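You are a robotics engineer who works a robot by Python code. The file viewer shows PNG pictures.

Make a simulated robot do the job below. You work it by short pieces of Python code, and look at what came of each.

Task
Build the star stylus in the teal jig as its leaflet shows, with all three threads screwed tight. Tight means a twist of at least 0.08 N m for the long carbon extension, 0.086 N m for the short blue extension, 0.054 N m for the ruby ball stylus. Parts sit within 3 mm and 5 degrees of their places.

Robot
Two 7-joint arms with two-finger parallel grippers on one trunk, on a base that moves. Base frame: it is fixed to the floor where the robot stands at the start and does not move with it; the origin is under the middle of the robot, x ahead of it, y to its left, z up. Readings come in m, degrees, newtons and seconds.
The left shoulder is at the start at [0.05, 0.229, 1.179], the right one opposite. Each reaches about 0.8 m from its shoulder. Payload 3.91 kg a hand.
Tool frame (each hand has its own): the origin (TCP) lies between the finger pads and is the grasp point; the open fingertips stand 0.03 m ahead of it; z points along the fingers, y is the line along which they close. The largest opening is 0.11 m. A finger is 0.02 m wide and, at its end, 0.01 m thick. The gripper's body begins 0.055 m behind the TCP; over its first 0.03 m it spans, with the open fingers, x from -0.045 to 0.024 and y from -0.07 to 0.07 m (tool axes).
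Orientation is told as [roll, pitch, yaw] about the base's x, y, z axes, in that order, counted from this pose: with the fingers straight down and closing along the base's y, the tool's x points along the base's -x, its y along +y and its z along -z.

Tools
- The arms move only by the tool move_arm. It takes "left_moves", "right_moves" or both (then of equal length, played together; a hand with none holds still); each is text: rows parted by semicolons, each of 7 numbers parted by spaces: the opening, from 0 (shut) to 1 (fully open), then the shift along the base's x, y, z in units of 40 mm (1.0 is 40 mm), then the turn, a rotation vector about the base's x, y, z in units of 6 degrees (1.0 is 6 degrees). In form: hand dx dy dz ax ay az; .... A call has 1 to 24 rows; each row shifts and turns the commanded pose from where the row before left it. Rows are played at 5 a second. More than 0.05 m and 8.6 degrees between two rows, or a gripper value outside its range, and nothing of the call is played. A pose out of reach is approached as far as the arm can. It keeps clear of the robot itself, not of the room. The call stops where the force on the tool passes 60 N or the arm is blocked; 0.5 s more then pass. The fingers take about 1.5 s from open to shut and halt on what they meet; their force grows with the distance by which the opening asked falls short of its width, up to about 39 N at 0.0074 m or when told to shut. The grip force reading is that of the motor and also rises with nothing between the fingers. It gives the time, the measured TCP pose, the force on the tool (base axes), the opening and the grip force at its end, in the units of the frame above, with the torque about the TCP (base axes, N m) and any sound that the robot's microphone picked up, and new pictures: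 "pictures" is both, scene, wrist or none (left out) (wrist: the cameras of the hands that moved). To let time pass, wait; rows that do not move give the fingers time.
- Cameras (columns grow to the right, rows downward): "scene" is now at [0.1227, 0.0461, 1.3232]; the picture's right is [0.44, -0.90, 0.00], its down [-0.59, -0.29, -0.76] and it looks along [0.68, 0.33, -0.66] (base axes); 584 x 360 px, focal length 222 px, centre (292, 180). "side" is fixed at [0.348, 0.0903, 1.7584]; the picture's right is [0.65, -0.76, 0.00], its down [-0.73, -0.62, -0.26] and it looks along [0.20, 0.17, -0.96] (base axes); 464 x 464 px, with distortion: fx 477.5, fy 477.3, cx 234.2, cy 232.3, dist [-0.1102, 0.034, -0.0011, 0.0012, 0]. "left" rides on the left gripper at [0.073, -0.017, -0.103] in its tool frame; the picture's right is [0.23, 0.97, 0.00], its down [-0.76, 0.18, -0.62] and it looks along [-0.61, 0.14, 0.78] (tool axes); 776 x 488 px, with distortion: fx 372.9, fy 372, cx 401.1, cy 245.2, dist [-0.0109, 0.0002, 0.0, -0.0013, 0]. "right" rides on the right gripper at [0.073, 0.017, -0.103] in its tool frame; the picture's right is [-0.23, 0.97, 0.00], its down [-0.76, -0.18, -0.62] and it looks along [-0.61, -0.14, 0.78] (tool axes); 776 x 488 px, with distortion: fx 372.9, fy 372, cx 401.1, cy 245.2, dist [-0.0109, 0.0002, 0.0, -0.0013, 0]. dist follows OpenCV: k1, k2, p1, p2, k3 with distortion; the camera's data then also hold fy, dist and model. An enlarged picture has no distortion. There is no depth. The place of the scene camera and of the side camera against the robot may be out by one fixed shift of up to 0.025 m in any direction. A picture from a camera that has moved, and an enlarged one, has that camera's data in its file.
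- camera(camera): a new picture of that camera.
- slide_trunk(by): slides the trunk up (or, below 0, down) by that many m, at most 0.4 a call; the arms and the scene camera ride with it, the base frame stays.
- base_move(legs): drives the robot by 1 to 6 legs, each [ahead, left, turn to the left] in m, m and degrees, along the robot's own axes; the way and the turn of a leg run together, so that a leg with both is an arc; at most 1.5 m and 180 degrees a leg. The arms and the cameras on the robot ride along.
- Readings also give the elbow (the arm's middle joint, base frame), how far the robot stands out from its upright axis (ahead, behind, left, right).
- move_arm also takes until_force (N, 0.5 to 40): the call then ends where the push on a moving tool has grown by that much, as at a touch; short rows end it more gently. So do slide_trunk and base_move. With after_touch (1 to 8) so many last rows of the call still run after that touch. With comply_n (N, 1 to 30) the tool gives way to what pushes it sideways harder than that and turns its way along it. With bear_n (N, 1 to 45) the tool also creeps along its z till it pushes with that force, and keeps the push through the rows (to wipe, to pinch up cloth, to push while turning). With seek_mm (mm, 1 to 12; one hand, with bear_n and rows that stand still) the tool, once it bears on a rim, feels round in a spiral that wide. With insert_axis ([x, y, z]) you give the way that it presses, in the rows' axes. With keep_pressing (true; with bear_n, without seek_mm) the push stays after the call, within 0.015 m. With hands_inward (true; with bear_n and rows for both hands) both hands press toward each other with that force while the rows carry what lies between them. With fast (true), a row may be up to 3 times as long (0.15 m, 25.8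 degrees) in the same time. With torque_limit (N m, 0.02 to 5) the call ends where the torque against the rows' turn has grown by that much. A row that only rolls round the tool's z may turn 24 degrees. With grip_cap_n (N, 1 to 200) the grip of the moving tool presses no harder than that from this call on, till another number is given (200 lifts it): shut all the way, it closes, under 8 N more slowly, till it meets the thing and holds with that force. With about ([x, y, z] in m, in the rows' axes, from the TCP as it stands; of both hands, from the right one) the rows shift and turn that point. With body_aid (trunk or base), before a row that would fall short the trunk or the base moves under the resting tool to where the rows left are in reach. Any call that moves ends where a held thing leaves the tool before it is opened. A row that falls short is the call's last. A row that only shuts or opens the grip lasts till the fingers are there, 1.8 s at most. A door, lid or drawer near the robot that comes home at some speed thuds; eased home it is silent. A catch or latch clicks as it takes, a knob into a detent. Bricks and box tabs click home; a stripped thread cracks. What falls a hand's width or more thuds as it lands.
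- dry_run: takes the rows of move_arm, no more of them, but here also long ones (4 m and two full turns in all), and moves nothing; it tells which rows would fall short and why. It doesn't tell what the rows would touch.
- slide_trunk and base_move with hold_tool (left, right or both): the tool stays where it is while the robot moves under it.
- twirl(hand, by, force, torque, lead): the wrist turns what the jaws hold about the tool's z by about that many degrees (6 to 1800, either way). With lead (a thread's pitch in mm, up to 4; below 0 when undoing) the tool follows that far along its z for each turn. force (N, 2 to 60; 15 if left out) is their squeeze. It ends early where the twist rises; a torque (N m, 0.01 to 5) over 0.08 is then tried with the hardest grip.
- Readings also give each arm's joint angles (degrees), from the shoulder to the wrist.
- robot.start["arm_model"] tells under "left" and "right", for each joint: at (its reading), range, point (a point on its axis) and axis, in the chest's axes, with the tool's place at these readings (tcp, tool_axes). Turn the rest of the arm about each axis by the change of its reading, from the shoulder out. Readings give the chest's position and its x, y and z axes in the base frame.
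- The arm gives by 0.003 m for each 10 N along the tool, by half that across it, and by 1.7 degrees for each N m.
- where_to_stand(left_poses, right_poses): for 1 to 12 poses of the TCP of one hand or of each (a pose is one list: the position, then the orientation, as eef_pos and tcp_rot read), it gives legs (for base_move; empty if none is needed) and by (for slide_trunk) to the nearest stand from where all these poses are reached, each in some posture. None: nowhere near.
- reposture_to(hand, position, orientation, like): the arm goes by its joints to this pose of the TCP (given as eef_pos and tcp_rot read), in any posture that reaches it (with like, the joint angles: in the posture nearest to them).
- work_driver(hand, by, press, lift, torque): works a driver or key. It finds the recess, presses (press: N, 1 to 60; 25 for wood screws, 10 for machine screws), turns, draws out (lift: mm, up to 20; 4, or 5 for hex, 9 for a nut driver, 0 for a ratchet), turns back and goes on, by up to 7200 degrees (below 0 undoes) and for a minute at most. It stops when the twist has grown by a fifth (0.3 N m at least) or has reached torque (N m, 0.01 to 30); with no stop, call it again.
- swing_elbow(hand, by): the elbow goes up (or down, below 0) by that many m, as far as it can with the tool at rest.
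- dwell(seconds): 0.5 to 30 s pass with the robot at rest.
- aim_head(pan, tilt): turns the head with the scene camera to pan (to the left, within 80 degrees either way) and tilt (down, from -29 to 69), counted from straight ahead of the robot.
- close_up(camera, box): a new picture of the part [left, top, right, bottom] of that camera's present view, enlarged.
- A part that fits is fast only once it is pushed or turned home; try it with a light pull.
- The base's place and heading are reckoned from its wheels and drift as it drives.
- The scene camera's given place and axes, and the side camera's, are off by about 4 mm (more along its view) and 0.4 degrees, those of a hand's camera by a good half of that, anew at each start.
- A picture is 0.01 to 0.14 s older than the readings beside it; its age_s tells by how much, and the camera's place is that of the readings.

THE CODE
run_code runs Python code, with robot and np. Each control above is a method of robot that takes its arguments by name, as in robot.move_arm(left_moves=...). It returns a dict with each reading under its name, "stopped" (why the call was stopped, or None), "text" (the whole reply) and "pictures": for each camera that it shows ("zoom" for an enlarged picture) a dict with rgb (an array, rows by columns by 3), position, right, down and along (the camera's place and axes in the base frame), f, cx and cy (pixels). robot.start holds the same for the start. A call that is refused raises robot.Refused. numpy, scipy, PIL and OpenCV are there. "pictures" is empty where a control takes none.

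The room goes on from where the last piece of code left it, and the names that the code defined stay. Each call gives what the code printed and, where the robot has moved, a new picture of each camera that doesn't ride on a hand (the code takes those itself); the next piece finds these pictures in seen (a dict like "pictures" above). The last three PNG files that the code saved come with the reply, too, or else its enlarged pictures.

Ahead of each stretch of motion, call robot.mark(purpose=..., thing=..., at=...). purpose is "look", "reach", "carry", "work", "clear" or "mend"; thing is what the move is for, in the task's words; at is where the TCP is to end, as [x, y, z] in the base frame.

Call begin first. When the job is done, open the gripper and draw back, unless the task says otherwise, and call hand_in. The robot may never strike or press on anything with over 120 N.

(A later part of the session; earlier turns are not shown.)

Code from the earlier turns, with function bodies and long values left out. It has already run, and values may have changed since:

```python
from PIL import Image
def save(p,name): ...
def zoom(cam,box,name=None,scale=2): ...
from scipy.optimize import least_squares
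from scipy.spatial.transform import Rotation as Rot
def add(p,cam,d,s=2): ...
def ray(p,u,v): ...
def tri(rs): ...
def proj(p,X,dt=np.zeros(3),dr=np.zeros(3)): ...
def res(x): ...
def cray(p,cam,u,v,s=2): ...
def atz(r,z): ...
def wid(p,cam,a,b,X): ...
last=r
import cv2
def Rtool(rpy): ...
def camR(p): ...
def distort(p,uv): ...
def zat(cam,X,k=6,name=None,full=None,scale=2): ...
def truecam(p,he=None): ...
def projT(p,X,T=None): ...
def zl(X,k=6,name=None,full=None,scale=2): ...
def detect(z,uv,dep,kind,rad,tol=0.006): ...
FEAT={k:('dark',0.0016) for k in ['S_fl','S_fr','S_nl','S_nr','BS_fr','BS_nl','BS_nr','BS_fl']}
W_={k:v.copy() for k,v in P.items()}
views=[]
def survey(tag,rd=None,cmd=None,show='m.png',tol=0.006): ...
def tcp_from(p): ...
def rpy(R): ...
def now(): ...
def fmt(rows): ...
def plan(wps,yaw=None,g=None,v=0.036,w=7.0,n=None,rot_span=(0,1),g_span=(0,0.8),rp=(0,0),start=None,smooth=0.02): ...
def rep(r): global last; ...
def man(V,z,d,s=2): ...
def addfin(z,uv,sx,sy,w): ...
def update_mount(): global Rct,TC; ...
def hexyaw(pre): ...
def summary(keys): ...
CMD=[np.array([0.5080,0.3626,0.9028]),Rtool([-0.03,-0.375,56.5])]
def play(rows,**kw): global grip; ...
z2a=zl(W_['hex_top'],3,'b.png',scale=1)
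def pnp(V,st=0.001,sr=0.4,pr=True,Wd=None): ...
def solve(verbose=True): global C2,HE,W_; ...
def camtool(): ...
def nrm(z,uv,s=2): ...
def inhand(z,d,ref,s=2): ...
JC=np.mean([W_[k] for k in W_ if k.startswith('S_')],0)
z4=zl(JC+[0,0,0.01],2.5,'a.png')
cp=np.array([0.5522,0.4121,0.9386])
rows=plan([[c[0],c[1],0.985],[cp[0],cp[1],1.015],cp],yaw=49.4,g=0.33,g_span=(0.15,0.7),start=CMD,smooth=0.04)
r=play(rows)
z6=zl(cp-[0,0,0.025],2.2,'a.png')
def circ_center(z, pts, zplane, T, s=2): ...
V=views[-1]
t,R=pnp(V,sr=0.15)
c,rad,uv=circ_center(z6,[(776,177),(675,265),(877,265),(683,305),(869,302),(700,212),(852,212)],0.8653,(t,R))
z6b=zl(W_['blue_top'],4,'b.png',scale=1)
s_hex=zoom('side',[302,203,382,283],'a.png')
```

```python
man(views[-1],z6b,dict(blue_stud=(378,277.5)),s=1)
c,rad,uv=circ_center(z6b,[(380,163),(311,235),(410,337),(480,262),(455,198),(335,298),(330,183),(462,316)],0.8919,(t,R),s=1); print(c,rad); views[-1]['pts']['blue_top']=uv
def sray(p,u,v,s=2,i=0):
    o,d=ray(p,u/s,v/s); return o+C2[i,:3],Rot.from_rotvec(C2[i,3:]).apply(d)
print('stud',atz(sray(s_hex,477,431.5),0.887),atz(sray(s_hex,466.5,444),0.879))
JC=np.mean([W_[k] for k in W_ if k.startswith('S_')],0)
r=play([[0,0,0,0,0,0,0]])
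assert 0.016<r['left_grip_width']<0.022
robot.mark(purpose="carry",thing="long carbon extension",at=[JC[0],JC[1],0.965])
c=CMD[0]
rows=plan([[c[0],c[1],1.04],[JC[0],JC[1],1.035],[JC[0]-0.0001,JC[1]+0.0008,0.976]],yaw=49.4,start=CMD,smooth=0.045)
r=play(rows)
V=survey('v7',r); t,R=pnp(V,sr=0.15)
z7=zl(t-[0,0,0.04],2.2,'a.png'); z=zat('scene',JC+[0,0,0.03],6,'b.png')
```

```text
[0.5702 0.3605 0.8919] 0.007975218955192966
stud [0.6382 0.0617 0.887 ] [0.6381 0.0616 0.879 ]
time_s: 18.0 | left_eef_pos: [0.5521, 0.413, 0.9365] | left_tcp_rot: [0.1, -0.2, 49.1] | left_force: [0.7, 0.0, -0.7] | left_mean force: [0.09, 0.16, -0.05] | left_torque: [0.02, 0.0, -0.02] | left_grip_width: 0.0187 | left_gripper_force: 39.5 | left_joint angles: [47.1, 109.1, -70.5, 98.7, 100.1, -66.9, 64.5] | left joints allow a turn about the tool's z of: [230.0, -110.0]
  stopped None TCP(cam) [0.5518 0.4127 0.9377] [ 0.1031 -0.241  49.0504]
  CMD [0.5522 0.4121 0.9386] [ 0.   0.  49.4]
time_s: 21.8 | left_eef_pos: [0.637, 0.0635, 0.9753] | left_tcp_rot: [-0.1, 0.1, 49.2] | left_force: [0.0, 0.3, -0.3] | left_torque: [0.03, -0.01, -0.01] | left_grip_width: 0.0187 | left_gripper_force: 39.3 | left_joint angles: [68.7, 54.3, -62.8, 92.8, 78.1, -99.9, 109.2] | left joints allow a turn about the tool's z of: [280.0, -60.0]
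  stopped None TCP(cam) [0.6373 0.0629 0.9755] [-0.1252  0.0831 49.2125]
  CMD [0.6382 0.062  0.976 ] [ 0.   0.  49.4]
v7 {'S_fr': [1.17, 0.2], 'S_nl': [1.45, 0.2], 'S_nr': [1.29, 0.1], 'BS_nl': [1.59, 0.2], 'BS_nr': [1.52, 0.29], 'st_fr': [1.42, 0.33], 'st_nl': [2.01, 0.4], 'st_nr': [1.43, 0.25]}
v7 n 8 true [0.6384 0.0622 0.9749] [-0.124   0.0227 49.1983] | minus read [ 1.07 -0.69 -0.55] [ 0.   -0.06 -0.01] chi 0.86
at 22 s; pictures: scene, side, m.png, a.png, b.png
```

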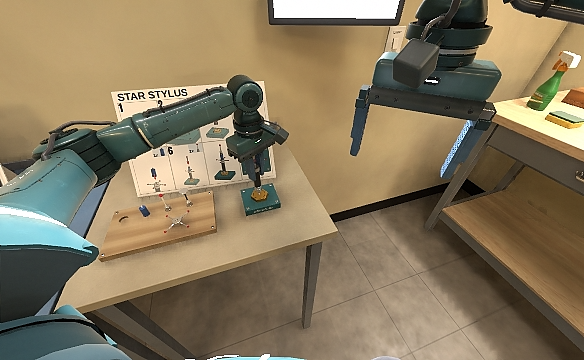

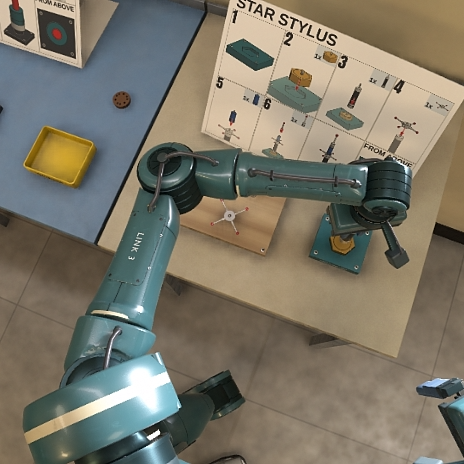

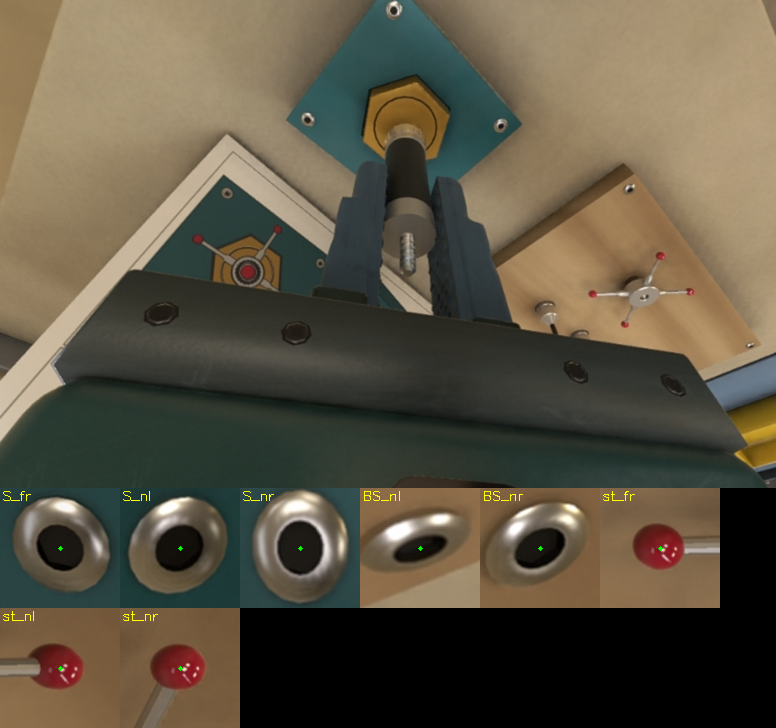

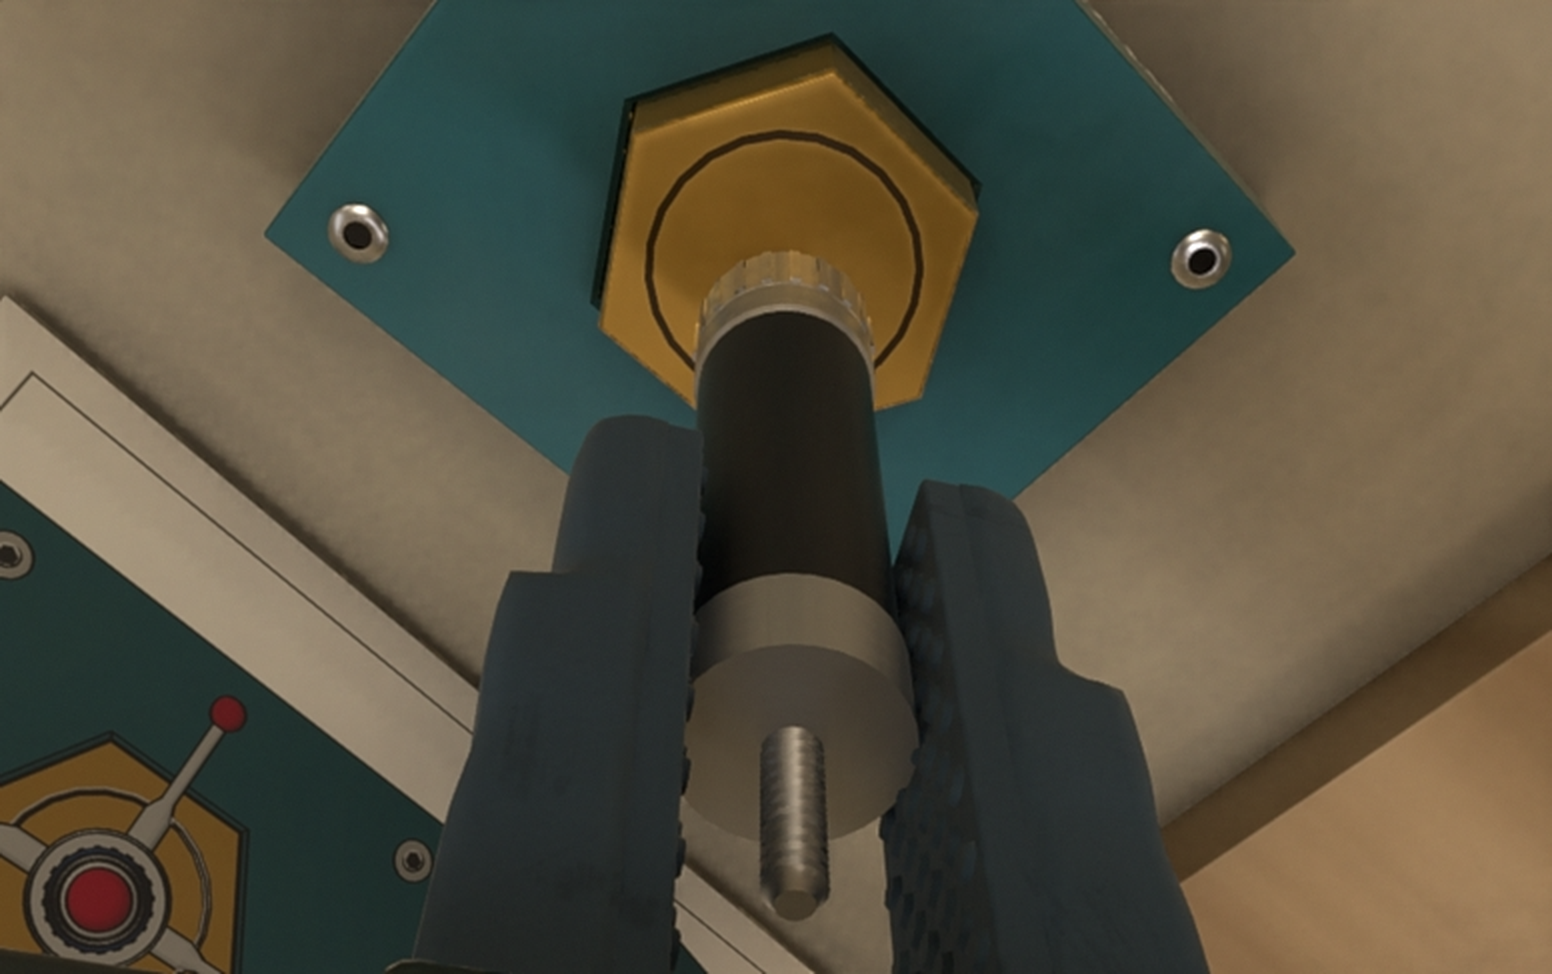

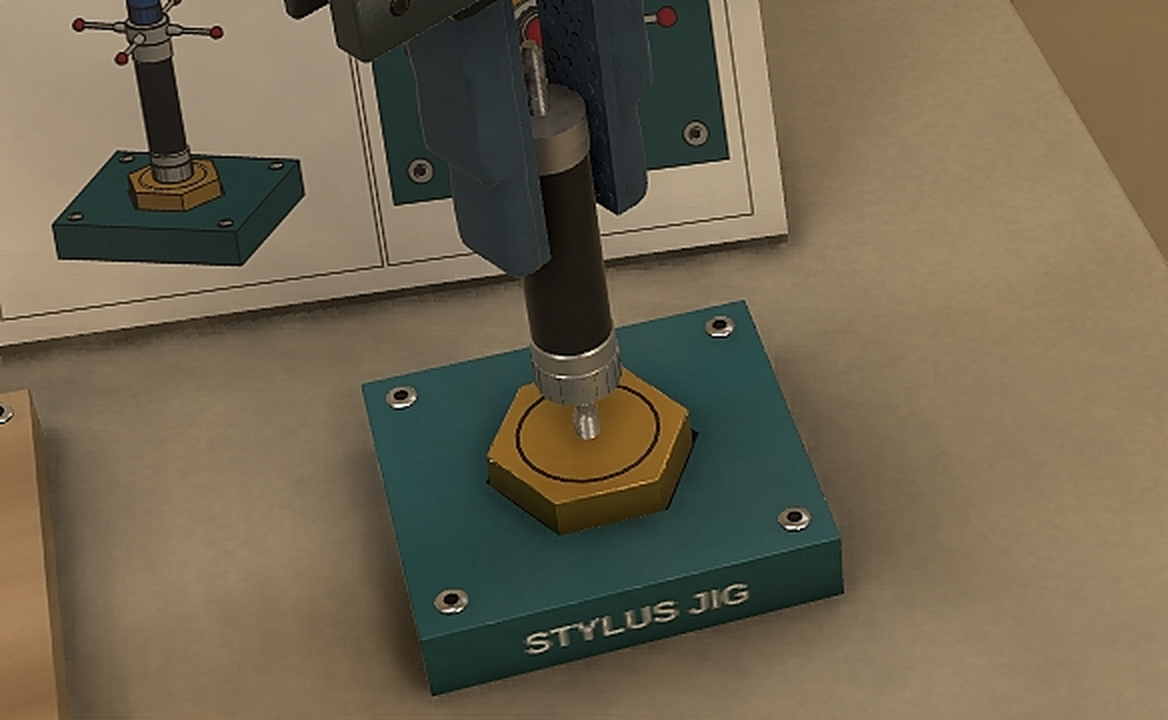

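```python
def scene_pose(z=None):
    full=robot.camera(camera='scene')['pictures']['scene']; X=[];UV=[]
    for k,(kind,rad) in FEAT.items():
        zz=zat('scene',W_[k],6,full=full); uv=proj(zz,W_[k],SC[:3],SC[3:]); dep=(W_[k]-zz['position'])@zz['along']
        b=detect(zz,uv,dep,kind,rad,SCtol)
        if b is not None: X.append(W_[k]); UV.append((b[1]-[zz['cx'],zz['cy']])/zz['f'])
    X=np.array(X);UV=np.array(UV); p=dict(full,cx=0,cy=0,f=1)
    s=least_squares(lambda x:np.r_[(proj(p,X,x[:3],x[3:])-UV).ravel()/0.0003,(x[:3]-C2[1,:3])/0.008,(x[3:])/0.006],SC,x_scale=1e-3)
    print('scene n',len(X),'chi',s.fun[:-6].std(),s.x); return s.x
SC=C2[1].copy(); SCtol=0.02; SC=scene_pose(); SCtol=0.006
def scray(z,u,v,s=2):
    o,d=ray(z,u/s,v/s); return o+SC[:3],Rot.from_rotvec(SC[3:]).apply(d)
def hray(z,u,v,T,s=2):
    t,R=T; oc,Rc=camtool(); d=R@Rc@np.r_[nrm(z,(u,v),s),1]; return t+R@oc,d/np.linalg.norm(d)
def overlay(z,cam,circles,name,T=None,s=2):
    im=cv2.resize(z['rgb'],None,fx=s,fy=s,interpolation=cv2.INTER_CUBIC); a=np.linspace(0,2*np.pi,48,endpoint=False)
    for c,rad in circles:
        X=np.asarray(c)+rad*np.c_[np.cos(a),np.sin(a),0*a]
        if cam=='left':
            oc,Rc=camtool(); uv=projT(z,X,(T[0]+T[1]@oc,T[1]@Rc))[0]
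        elif cam=='scene': uv=proj(z,X,SC[:3],SC[3:])
        else: uv=proj(z,X,C2[0,:3],C2[0,3:])
        for u,v in uv*s: cv2.circle(im,(int((u-.5)*16),int((v-.5)*16)),16,(0,255,0),-1,cv2.LINE_AA,4)
    Image.fromarray(im).save(name)
T=(t,R)
print('ring',circ_center(z7,[(785,135),(649,265),(918,265),(690,362),(880,362),(682,180),(888,183)],0.879,T)[:2])
bot=t+R@np.array([-0.0001,0,0.0795]); print(bot)
cs=[(bot,0.0101),(t+R@np.array([-0.0004,0,-0.0005]),0.01),([0.6382,0.0616,0.879],0.0163),([0.6382,0.0616,0.879],0.003)]
overlay(z7,'left',cs,'a.png',T); overlay(z,'scene',cs,'b.png')
```

```text
scene n 12 chi 2.7536860675084687 [-0.0082 -0.0239  0.0004  0.0138 -0.0069  0.0084]
ring (array([0.6382, 0.0615, 0.879 ]), np.float64(0.016881898851581385))
[0.6386 0.0622 0.8954]
at 22 s; pictures: a.png, b.png
```

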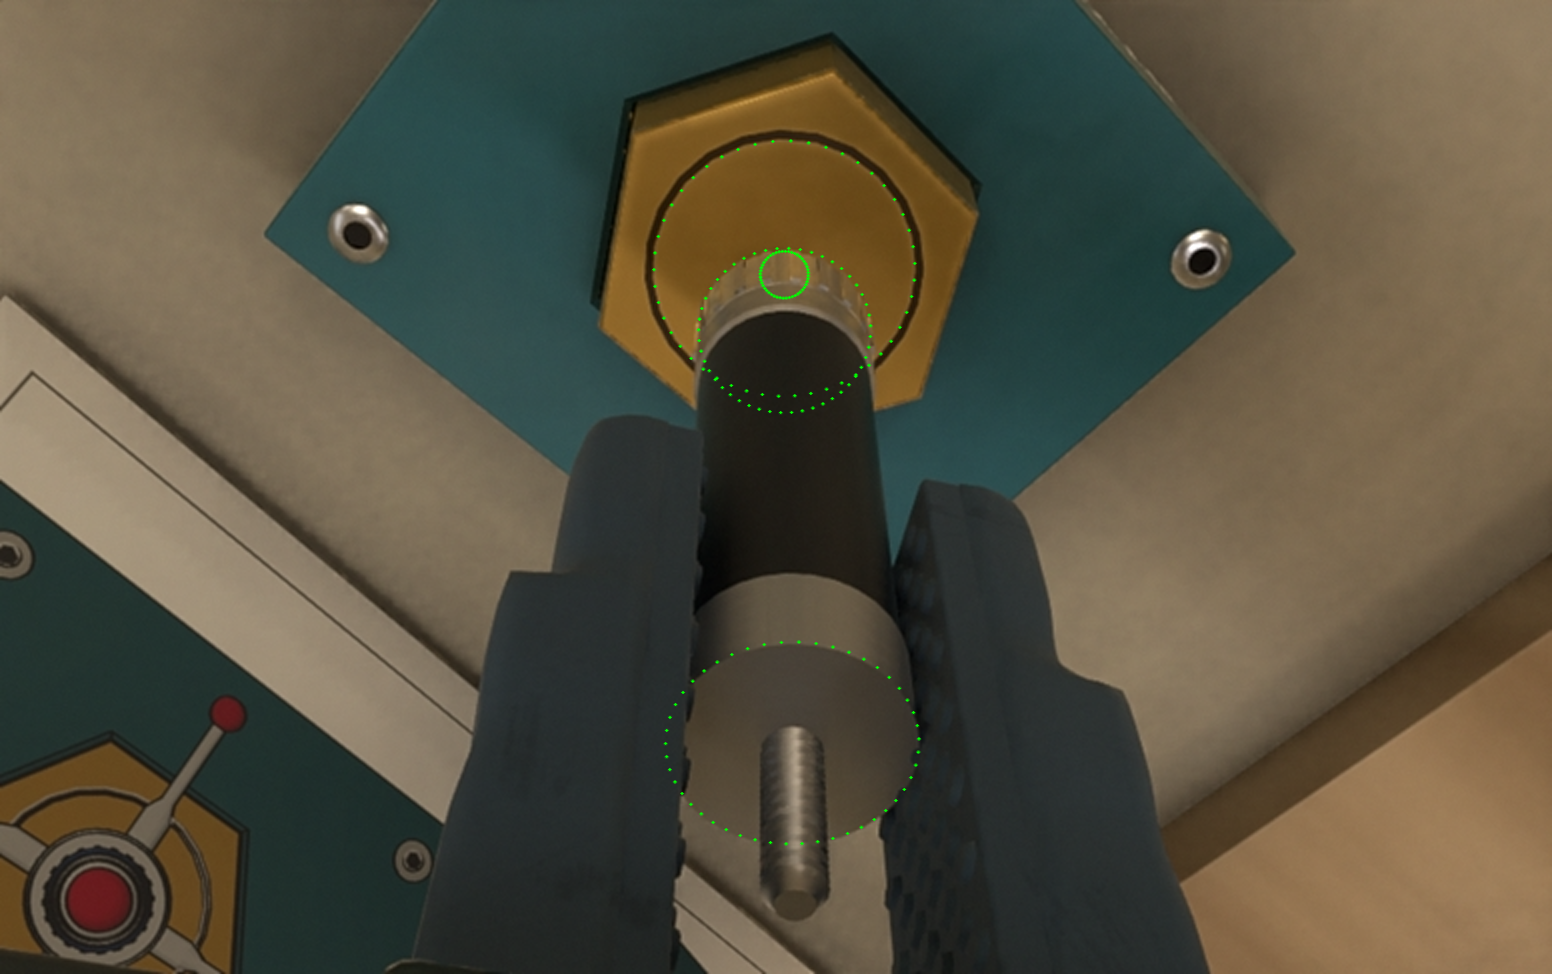

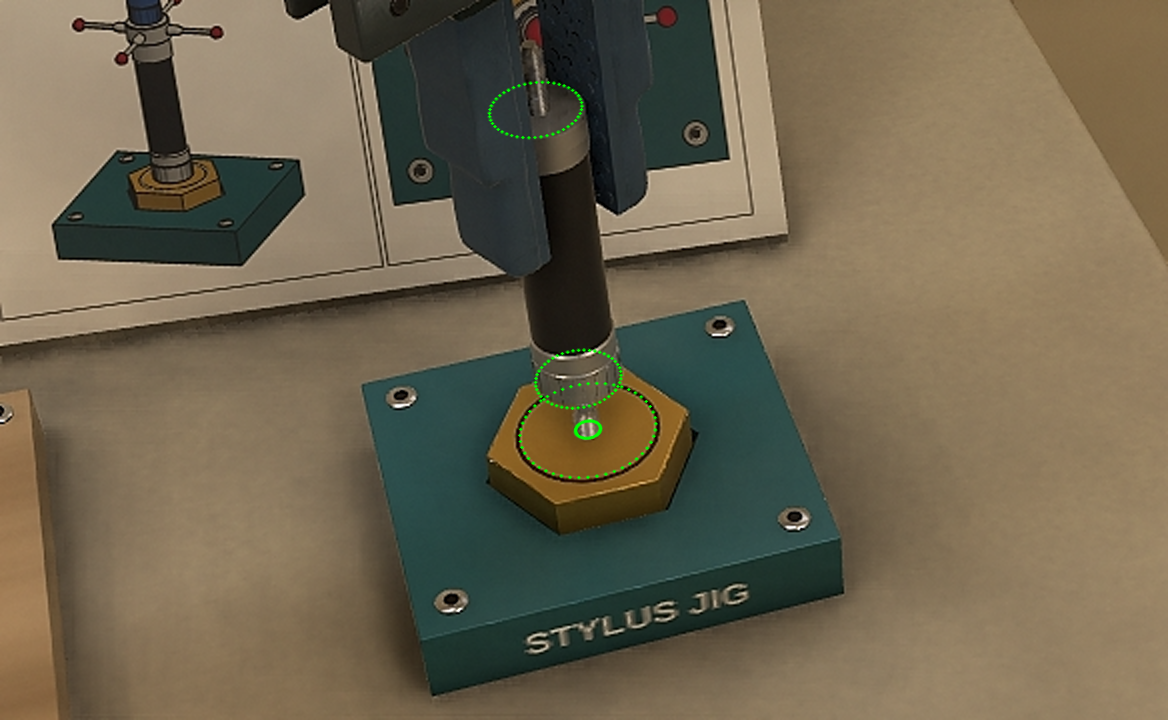

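```python
rows=[[0,-0.01,-0.016,-0.09,0,0,0],[0,0,0,-0.08,0,0,0],[0,0,0,-0.04,0,0,0]]+[[0,0,0,-0.025,0,0,0]]*9
r=play(rows,until_force=4)
V=survey('v8',r,show=None); t,R=pnp(V,sr=0.15); print('bottom',t+R@[0,0,0.079])
z8=zl(t-[0,0,0.04],2.2,'a.png',scale=1); z=zat('scene',JC+[0,0,0.03],6,'b.png')
```

```text
time_s: 24.7 | left_eef_pos: [0.6384, 0.0614, 0.9621] | left_tcp_rot: [-0.1, 0.1, 49.2] | left_force: [0.7, 0.2, 1.5] | left_torque: [0.02, 0.01, 0.0] | left_grip_width: 0.0187 | left_gripper_force: 39.3 | left_joint angles: [67.3, 54.2, -63.1, 92.7, 77.2, -98.4, 109.1] | left joints allow a turn about the tool's z of: [280.0, -60.0] | stopped in row 12 (left hand): the force on the tool changed by as much as was asked; the commanded pose now lies on the row's line, as far along as the tool got
  stopped stopped in row 12 (left hand): the force on the tool changed by as much as was asked; the commanded pose now lies on the row's line, as far along as the tool got TCP(cam) [0.6377 0.061  0.963 ] [-0.0168 -0.029  49.2009]
  CMD [0.6378 0.0614 0.9586] [ 0.   0.  49.4]
v8 {'S_fr': [-0.4, -0.15], 'S_nl': [0.22, -0.06], 'S_nr': [-0.13, -0.4], 'BS_nr': [0.58, 0.26], 'st_fr': [0.41, 0.58], 'st_nl': [1.3, 0.72], 'st_nr': [0.56, 0.38]}
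v8 n 7 true [0.6377 0.0616 0.9622] [-0.1391 -0.0071 49.1847] | minus read [-0.05  0.6  -0.8 ] [-0.12  0.02 -0.02] chi 0.91
bottom [0.6378 0.0615 0.8832]
at 25 s; pictures: scene, side, a.png, b.png
```

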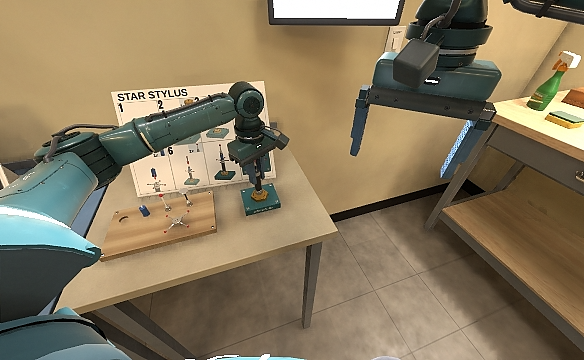

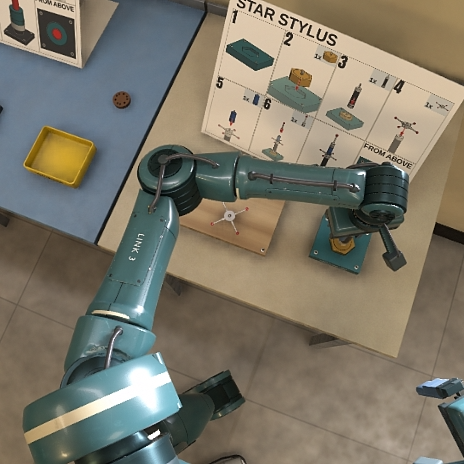

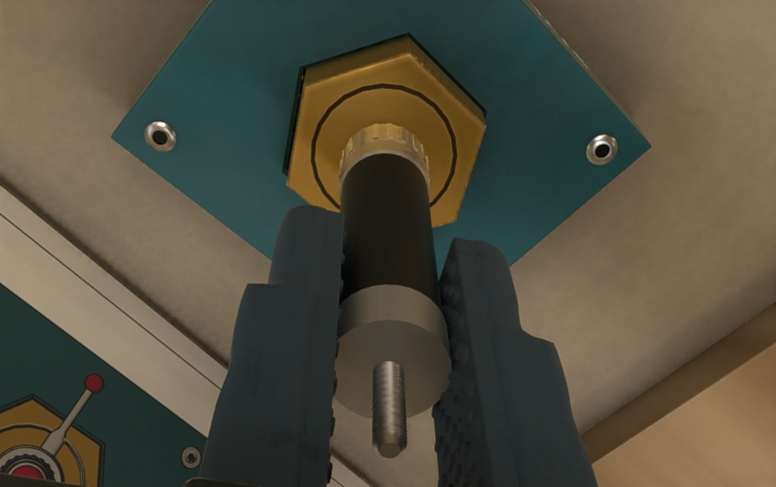

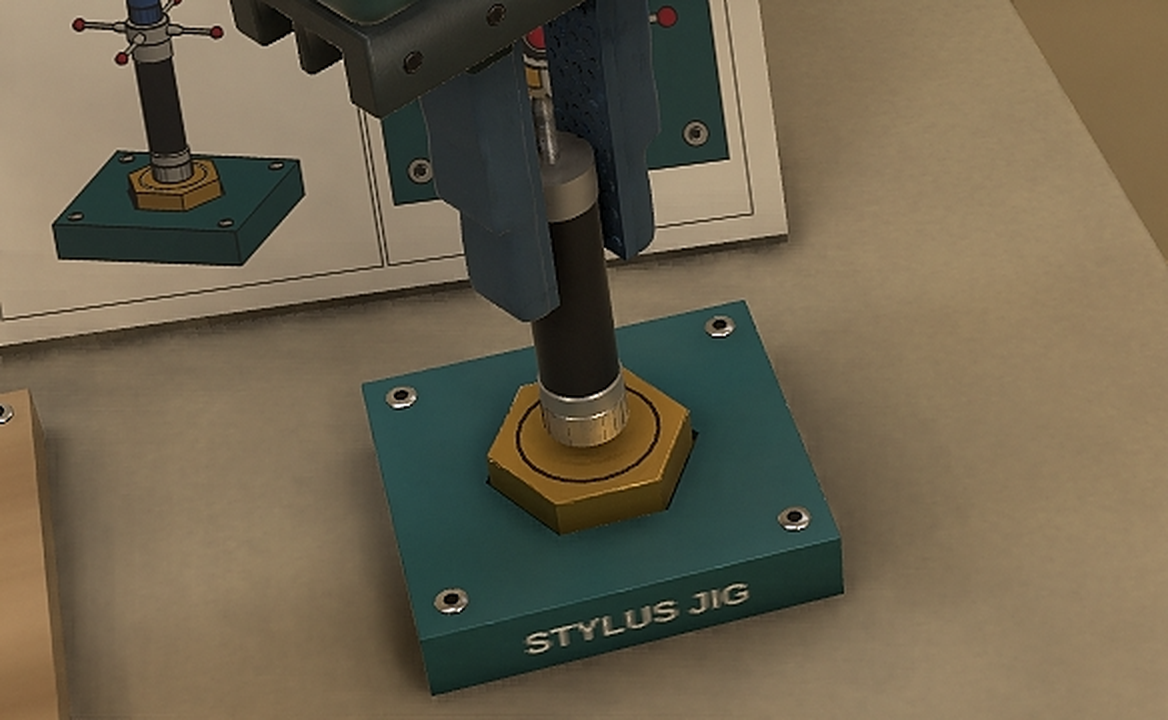

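```python
robot.mark(purpose="work",thing="long carbon extension",at=[0.638,0.0615,0.958])
CMD[0]=np.array([0.6378,0.0614,0.962])
rows=[[0,0,0,0,0,0,-2.0]]+[[0,0,0,0,0,0,-3.7]]*7+[[0,0,0,0,0,0,-2.1]]
r=play(rows,bear_n=3,torque_limit=0.12)
V=survey('v9',r); t,R=pnp(V,sr=0.15); print('bottom',t+R@[0,0,0.079])
z9=zl(t-[0,0,0.04],2.2,'a.png',scale=1); z=zat('scene',JC+[0,0,0.03],6,'b.png')
```

```text
time_s: 27.1 | left_eef_pos: [0.638, 0.0615, 0.9616] | left_tcp_rot: [0.4, 0.1, -130.8] | left_force: [2.4, 0.2, 2.6] | left_torque: [0.05, -0.11, 0.0] | left_grip_width: 0.0187 | left_gripper_force: 39.6 | left_joint angles: [69.9, 55.1, -67.0, 93.1, 78.7, -96.4, -70.3] | left joints allow a turn about the tool's z of: [100.0, -250.0]
  stopped None TCP(cam) [0.6387 0.0624 0.9607] [   0.47      0.0225 -130.8133]
  CMD [0.6378 0.0614 0.962 ] [   0.     0.  -130.6]
v9 {'S_fl': [0.73, -1.37], 'S_fr': [0.68, -1.47], 'S_nl': [0.56, -1.55], 'BS_nr': [0.55, -1.59]}
v9 n 4 true [0.6377 0.0618 0.9616] [   0.4738   -0.0799 -130.7716] | minus read [-1.01 -0.6   0.84] [ 0.   -0.1   0.04] chi 0.46
bottom [0.6381 0.0613 0.8826]
at 27 s; pictures: scene, side, m.png, a.png, b.png
```

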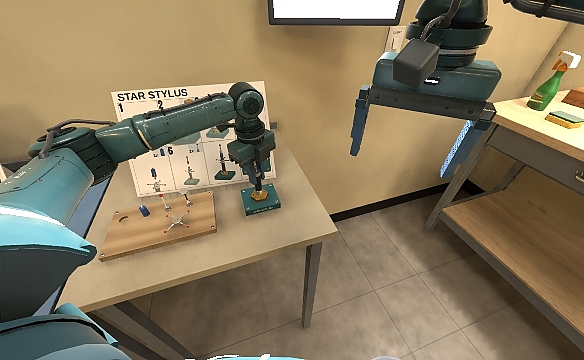

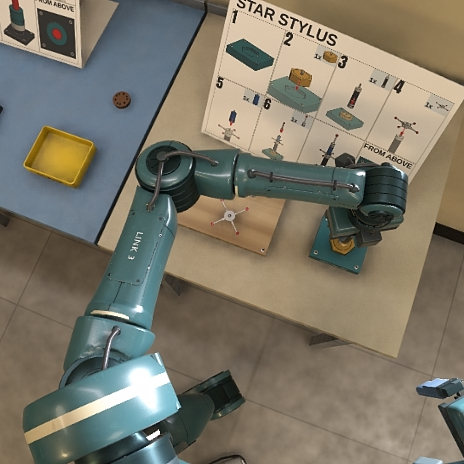

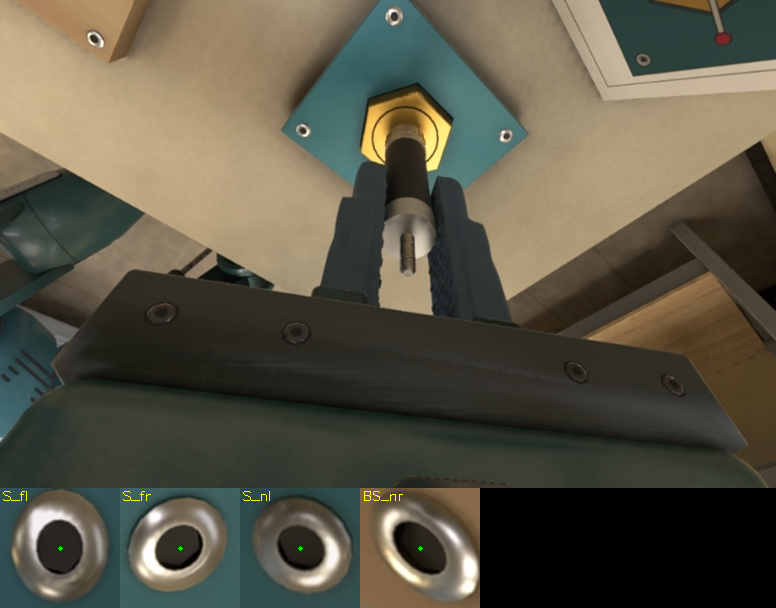

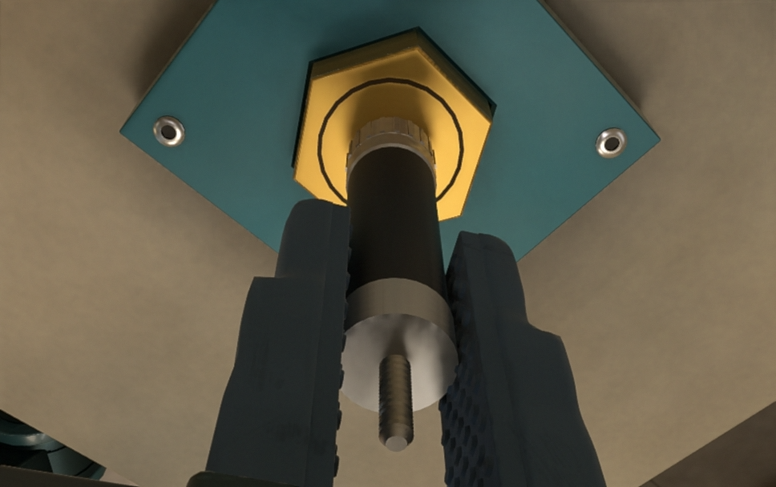

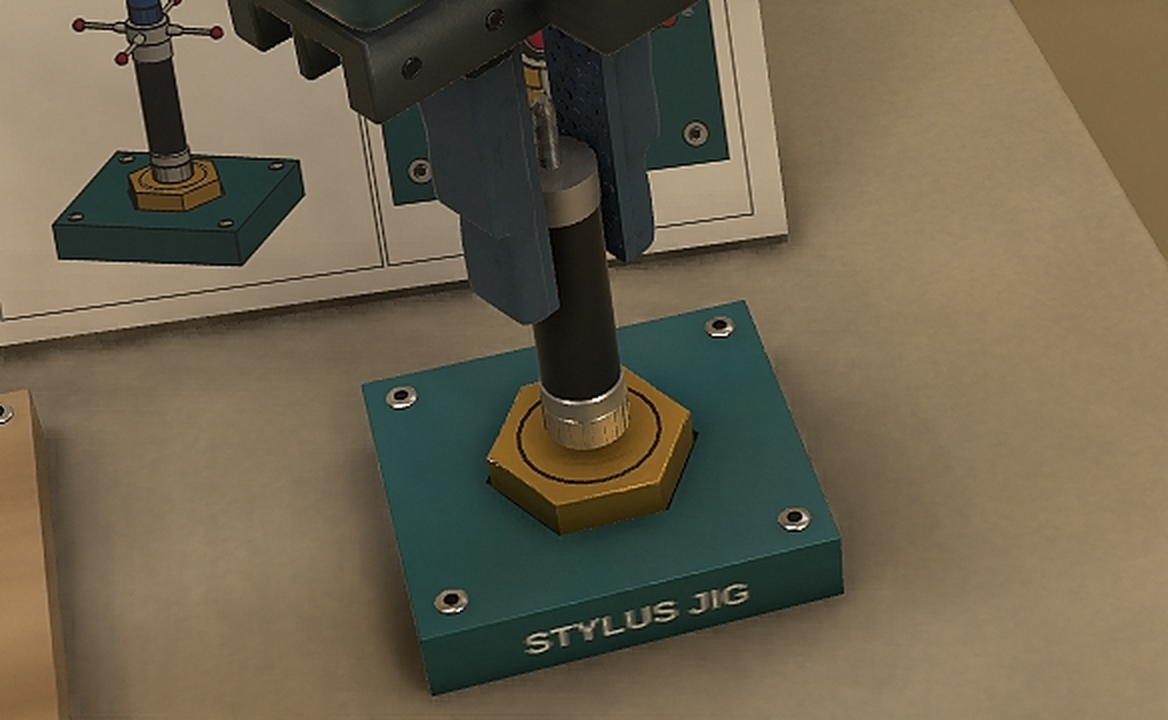

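```python
r=rep(robot.twirl(hand='left',by=1800,force=15,torque=0.14,lead=1.0))
V=survey('v10',r); t,R=pnp(V,sr=0.15)
z10=zl(t-[0,0,0.04],2.2,'a.png',scale=1); z=zat('scene',JC+[0,0,0.03],6,'b.png')
```

```text
time_s: 81.6 | left_eef_pos: [0.6378, 0.0611, 0.9588] | left_tcp_rot: [-0.7, -0.2, -69.2] | left_force: [-0.6, -0.8, -0.2] | left_mean force: [0.32, 0.27, 0.09] | left_torque: [-0.03, -0.02, 0.0] | left_grip_width: 0.0305 | left_gripper_force: 0.0 | left_joint angles: [50.4, 44.7, -36.2, 91.9, 62.5, -111.8, -14.8] | fingers rolled: 1258.0 | strokes: 9 | stopped: the twist at the wrist rose to the torque asked for
  stopped the twist at the wrist rose to the torque asked for TCP(cam) [0.6395 0.061  0.959 ] [ -0.7424  -0.2752 -69.114 ]
v10 {'S_fl': [0.91, 0.54], 'S_nl': [1.05, 0.48], 'S_nr': [1.0, 0.6]}
v10 n 3 true [0.6385 0.0607 0.9588] [ -0.7996  -0.2168 -69.1121] | minus read [-0.95 -0.24 -0.26] [-0.06  0.06  0.  ] chi 0.41
at 82 s; pictures: scene, side, m.png, a.png, b.png
```

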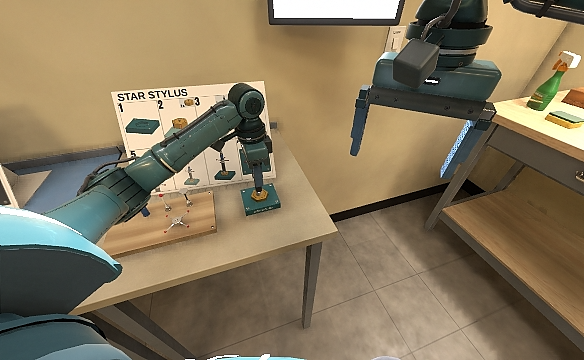

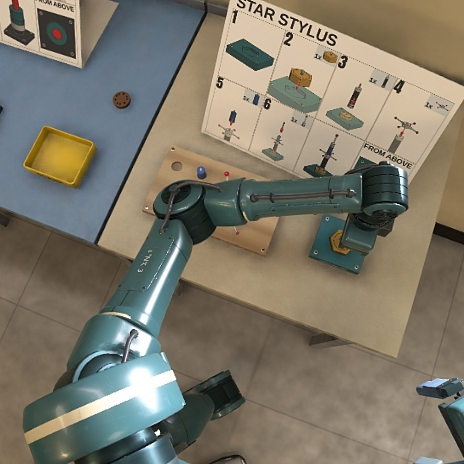

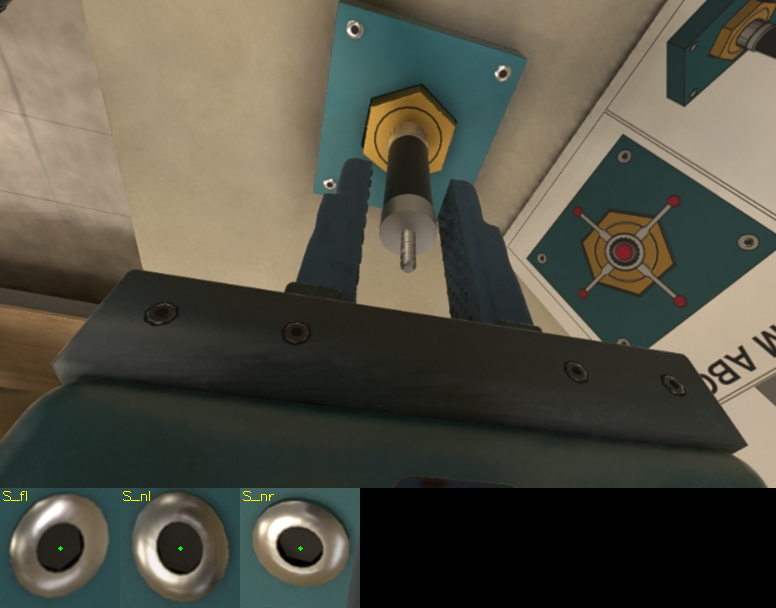

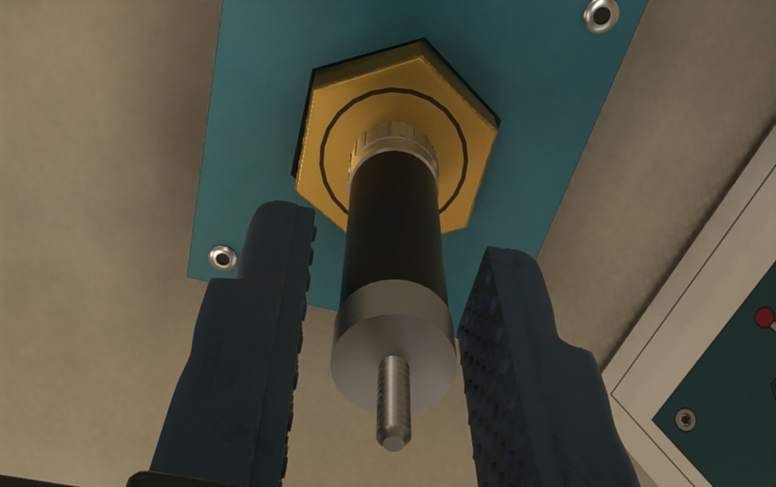

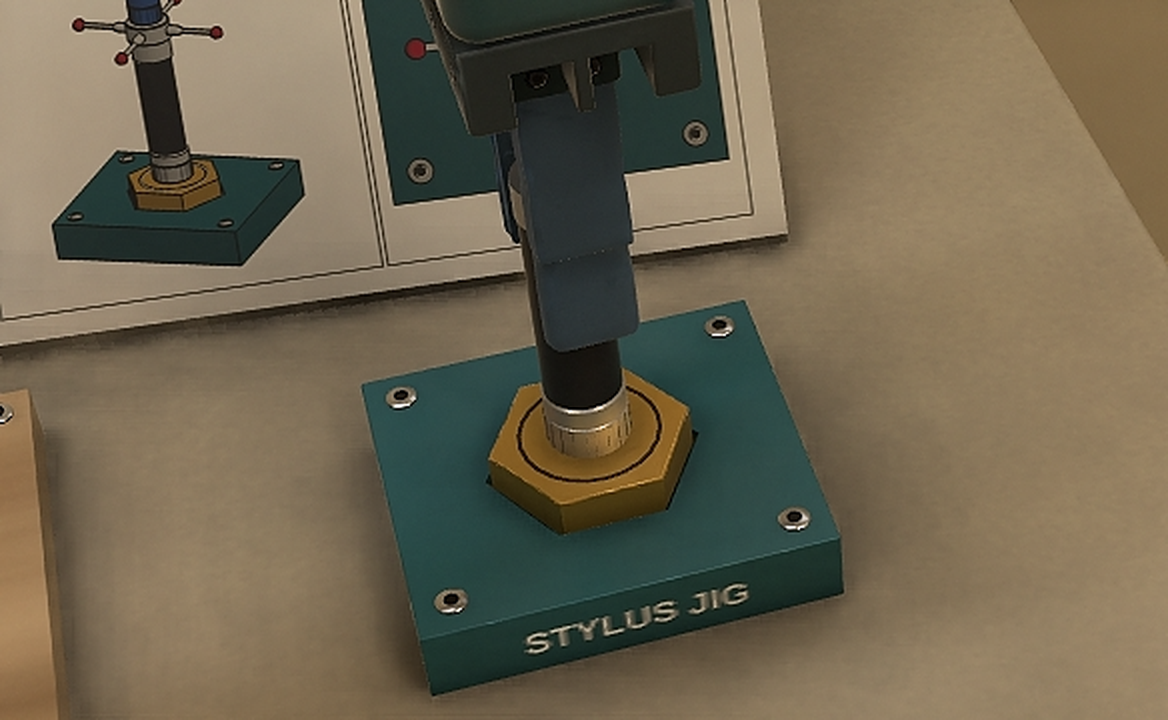

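```python
print(last['left_elbow'])
T=(t,R)
print('car top',circ_center(z10,[(393,315),(331,362),(455,365),(345,396),(441,397),(372,411),(415,411),(345,332),(441,333)],0.9587,T,s=1)[:2], atz(hray(z10,393.5,443.5,T,s=1),0.976))
update_mount(); solve(); t,R=pnp(views[-1],sr=0.15)
JC=np.mean([W_[k] for k in W_ if k.startswith('S_')],0)
ST=['st_fl','st_fr','st_nr','st_nl']
def staryaw(Q):
    Q=np.array(Q); c=Q.mean(0); return c,(np.degrees(np.angle(np.mean(np.exp(4j*np.arctan2(Q[:,1]-c[1],Q[:,0]-c[0])))))/4)%90
stc,sty=staryaw([W_[k] for k in ST]); print(JC,stc,sty,W_['st_top'])
CMD=[t.copy(),R.copy()]; grip=0.28
robot.mark(purpose="reach",thing="star",at=[stc[0],stc[1],0.9045])
w1=t+R[:,0]*0.05+[0,0,0.02]
rows=plan([w1,[stc[0],stc[1],0.97],[stc[0],stc[1],0.925]],yaw=sty-135,g=0.36,g_span=(0,0.3),start=CMD,smooth=0.035)
print(robot.dry_run(left_moves=fmt(rows))['text'])
r=play(rows)
V=survey('v11',r); t,R=pnp(V,sr=0.15)
z11=zl(stc,2.2,'a.png')
```

```text
[0.4624, 0.2825, 1.0436]
car top (array([0.6383, 0.0613, 0.9587]), np.float64(0.009796208751923713)) [0.6387 0.0608 0.976 ]
TC [ 0.0728 -0.0172 -0.1031] [0.0006 0.0007 0.0009] 13
cam in tool [  74.7485  -19.6058 -102.3776] rot [0.0186 0.0557 0.0415] rms mm 0.063 max 0.23 fin rms 0.12 fe [-0.1744  0.7153 -0.0448] vn rms [0.5247 0.4878 0.5101] [0.0188 0.0237 0.0225]
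v10 n 3 true [0.6387 0.061  0.9587] [ -0.7781  -0.1835 -69.1319] | minus read [-0.7   0.19 -0.19] [-0.03  0.07 -0.01] chi 0.23
[0.6386 0.0614 0.8704] [0.5374 0.2591 0.8784] 64.38022559347573 [0.5375 0.2591 0.8827]
every row is in reach
time_s: 83.9 | left_eef_pos: [0.5356, 0.2594, 0.9259] | left_tcp_rot: [-0.3, 0.0, -70.7] | left_force: [-0.9, 0.0, 0.5] | left_torque: [-0.01, -0.03, 0.03] | left_grip_width: 0.0391 | left_gripper_force: 0.1 | left_joint angles: [29.8, 99.0, -48.0, 117.1, 89.2, -70.7, -23.7] | left joints allow a turn about the tool's z of: [140.0, -190.0]
  stopped None TCP(cam) [0.5377 0.259  0.9248] [ -0.2795   0.0261 -70.7753]
  CMD [0.5374 0.2591 0.925 ] [  0.       0.     -70.6198]
v11 {'st_fl': [1.0, 0.6], 'st_nl': [1.47, 0.34], 'ball': [0.93, 0.59]}
v11 n 3 true [0.5365 0.2588 0.925 ] [ -0.3899   0.0488 -70.6115] | minus read [-1.22 -0.18  0.22] [-0.11  0.02  0.16] chi 0.79
at 84 s; pictures: scene, side, m.png, a.png
```

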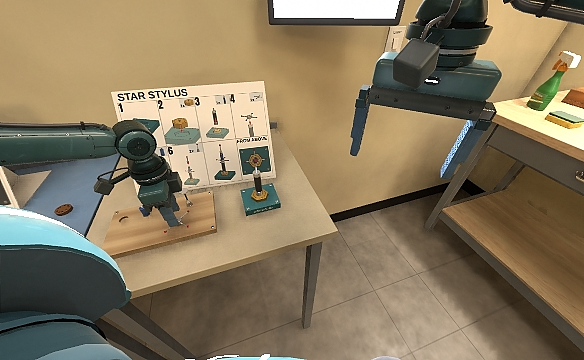

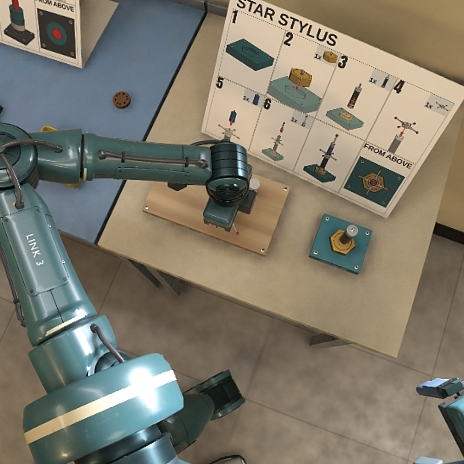

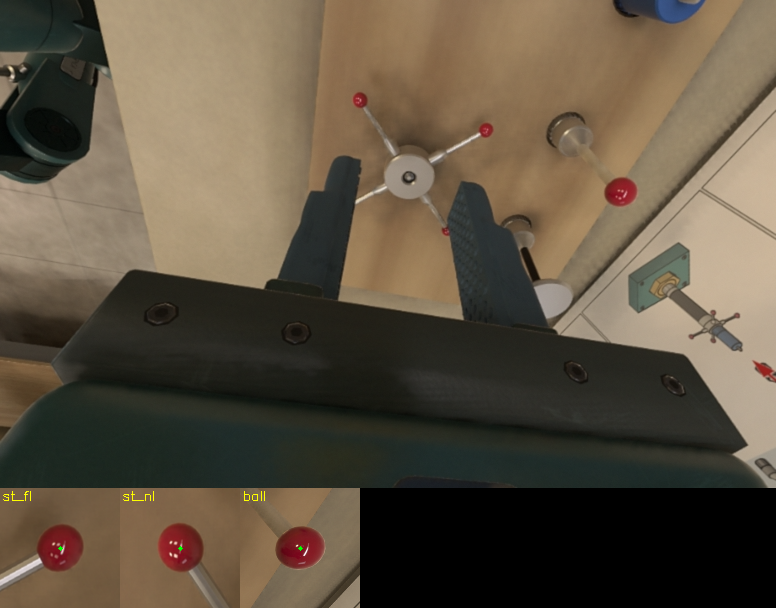

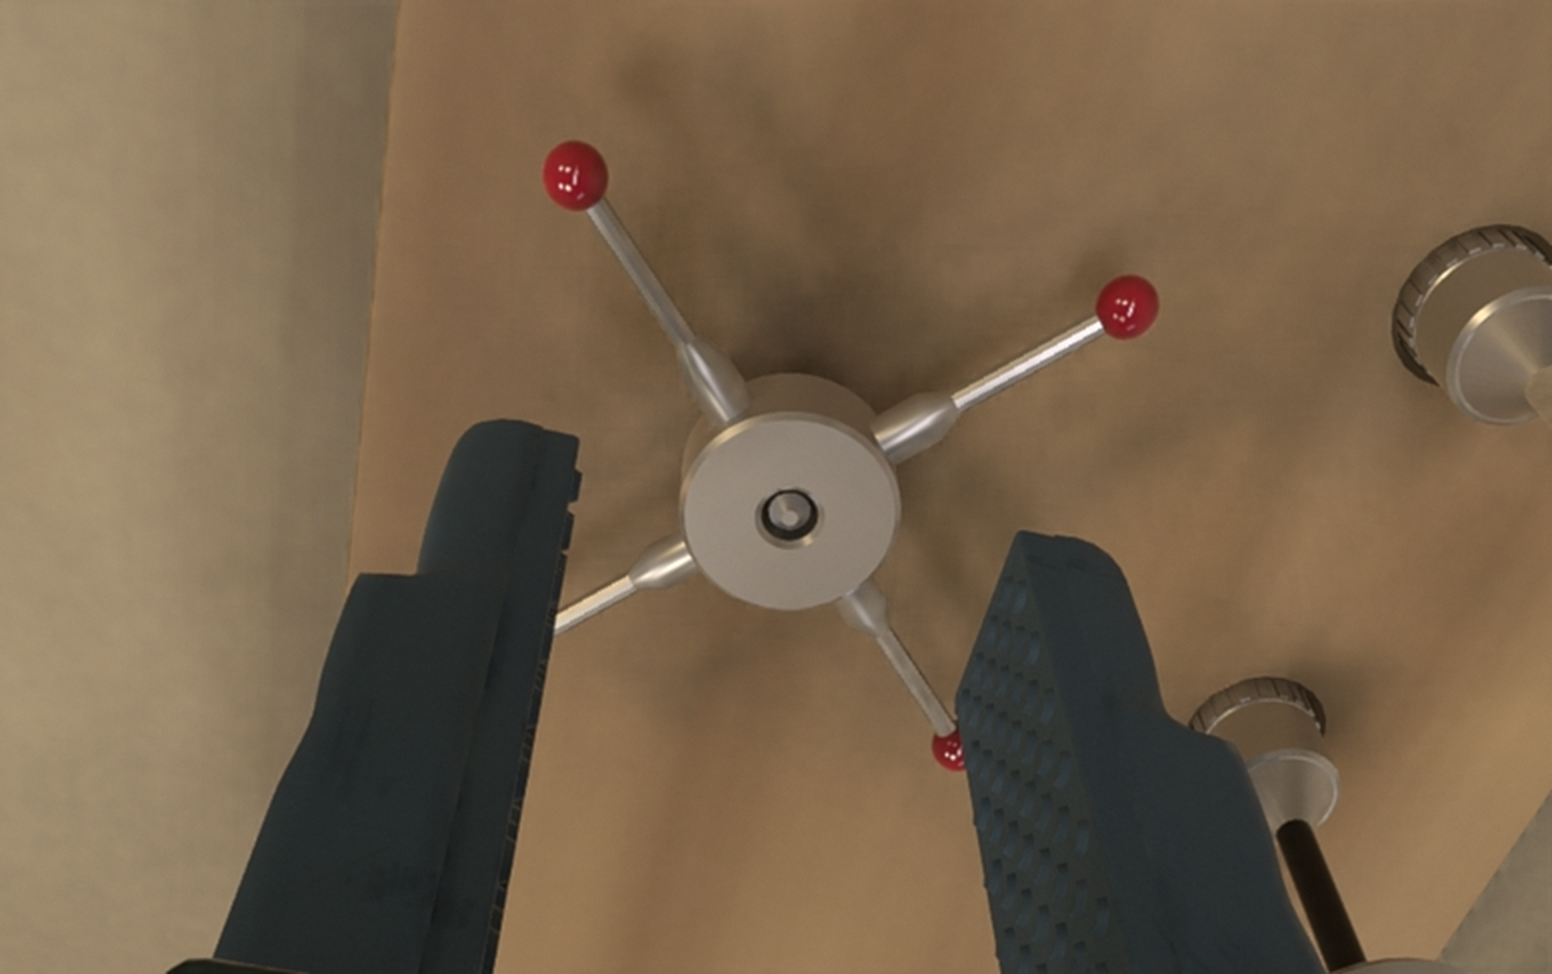

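```python
T=(t,R)
c_,rad,uv=circ_center(z11,[(793,418),(685,512),(894,512),(785,607),(715,446),(866,446),(716,580),(862,580)],0.8827,T); print(c_,rad); views[-1]['pts']['st_top']=uv
t,R=pnp(views[-1],sr=0.12)
robot.mark(purpose="reach",thing="star",at=[stc[0],stc[1],0.9035])
r=play(plan([[stc[0],stc[1],0.9035]],yaw=sty-135,g=0.32,start=(t,R),n=4))
V=survey('v12',r,show=None); t,R=pnp(V,sr=0.12); print('star in tool',R.T@(stc-t)*1000)
s_car=zoom('side',[302,203,382,283],'b.png'); c_car=zat('scene',JC+[0,0,0.05],5,'c.png')
z12=zl(stc,2.2,'a.png',scale=1)
```

```text
[0.5374 0.2591 0.8827] 0.010405903528091488
v11 n 4 true [0.5365 0.2588 0.925 ] [ -0.3711   0.0254 -70.6294] | minus read [-1.25 -0.18  0.24] [-0.09 -0.    0.15] chi 0.73
time_s: 85.0 | left_eef_pos: [0.5378, 0.2594, 0.9041] | left_tcp_rot: [0.3, -0.2, -70.6] | left_force: [0.6, 0.1, 0.1] | left_torque: [0.0, -0.01, -0.03] | left_grip_width: 0.0356 | left_gripper_force: 0.1 | left_joint angles: [28.2, 97.5, -49.8, 116.3, 86.3, -67.7, -22.9] | left joints allow a turn about the tool's z of: [140.0, -190.0]
  stopped None TCP(cam) [0.5366 0.2603 0.9031] [  0.285   -0.1239 -70.6823]
  CMD [0.5384 0.2593 0.9035] [  0.3711  -0.0255 -70.6103]
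v12 {'st_fl': [-0.1, -1.4], 'st_nl': [0.06, -1.64], 'ball': [0.22, -1.29]}
v12 n 3 true [0.5373 0.2593 0.9037] [  0.2757  -0.1616 -70.5925] | minus read [ 0.73 -1.08  0.63] [-0.01 -0.04  0.09] chi 0.9
star in tool [-0.1531 -0.0684 25.2756]
at 85 s; pictures: scene, side, b.png, c.png, a.png
```

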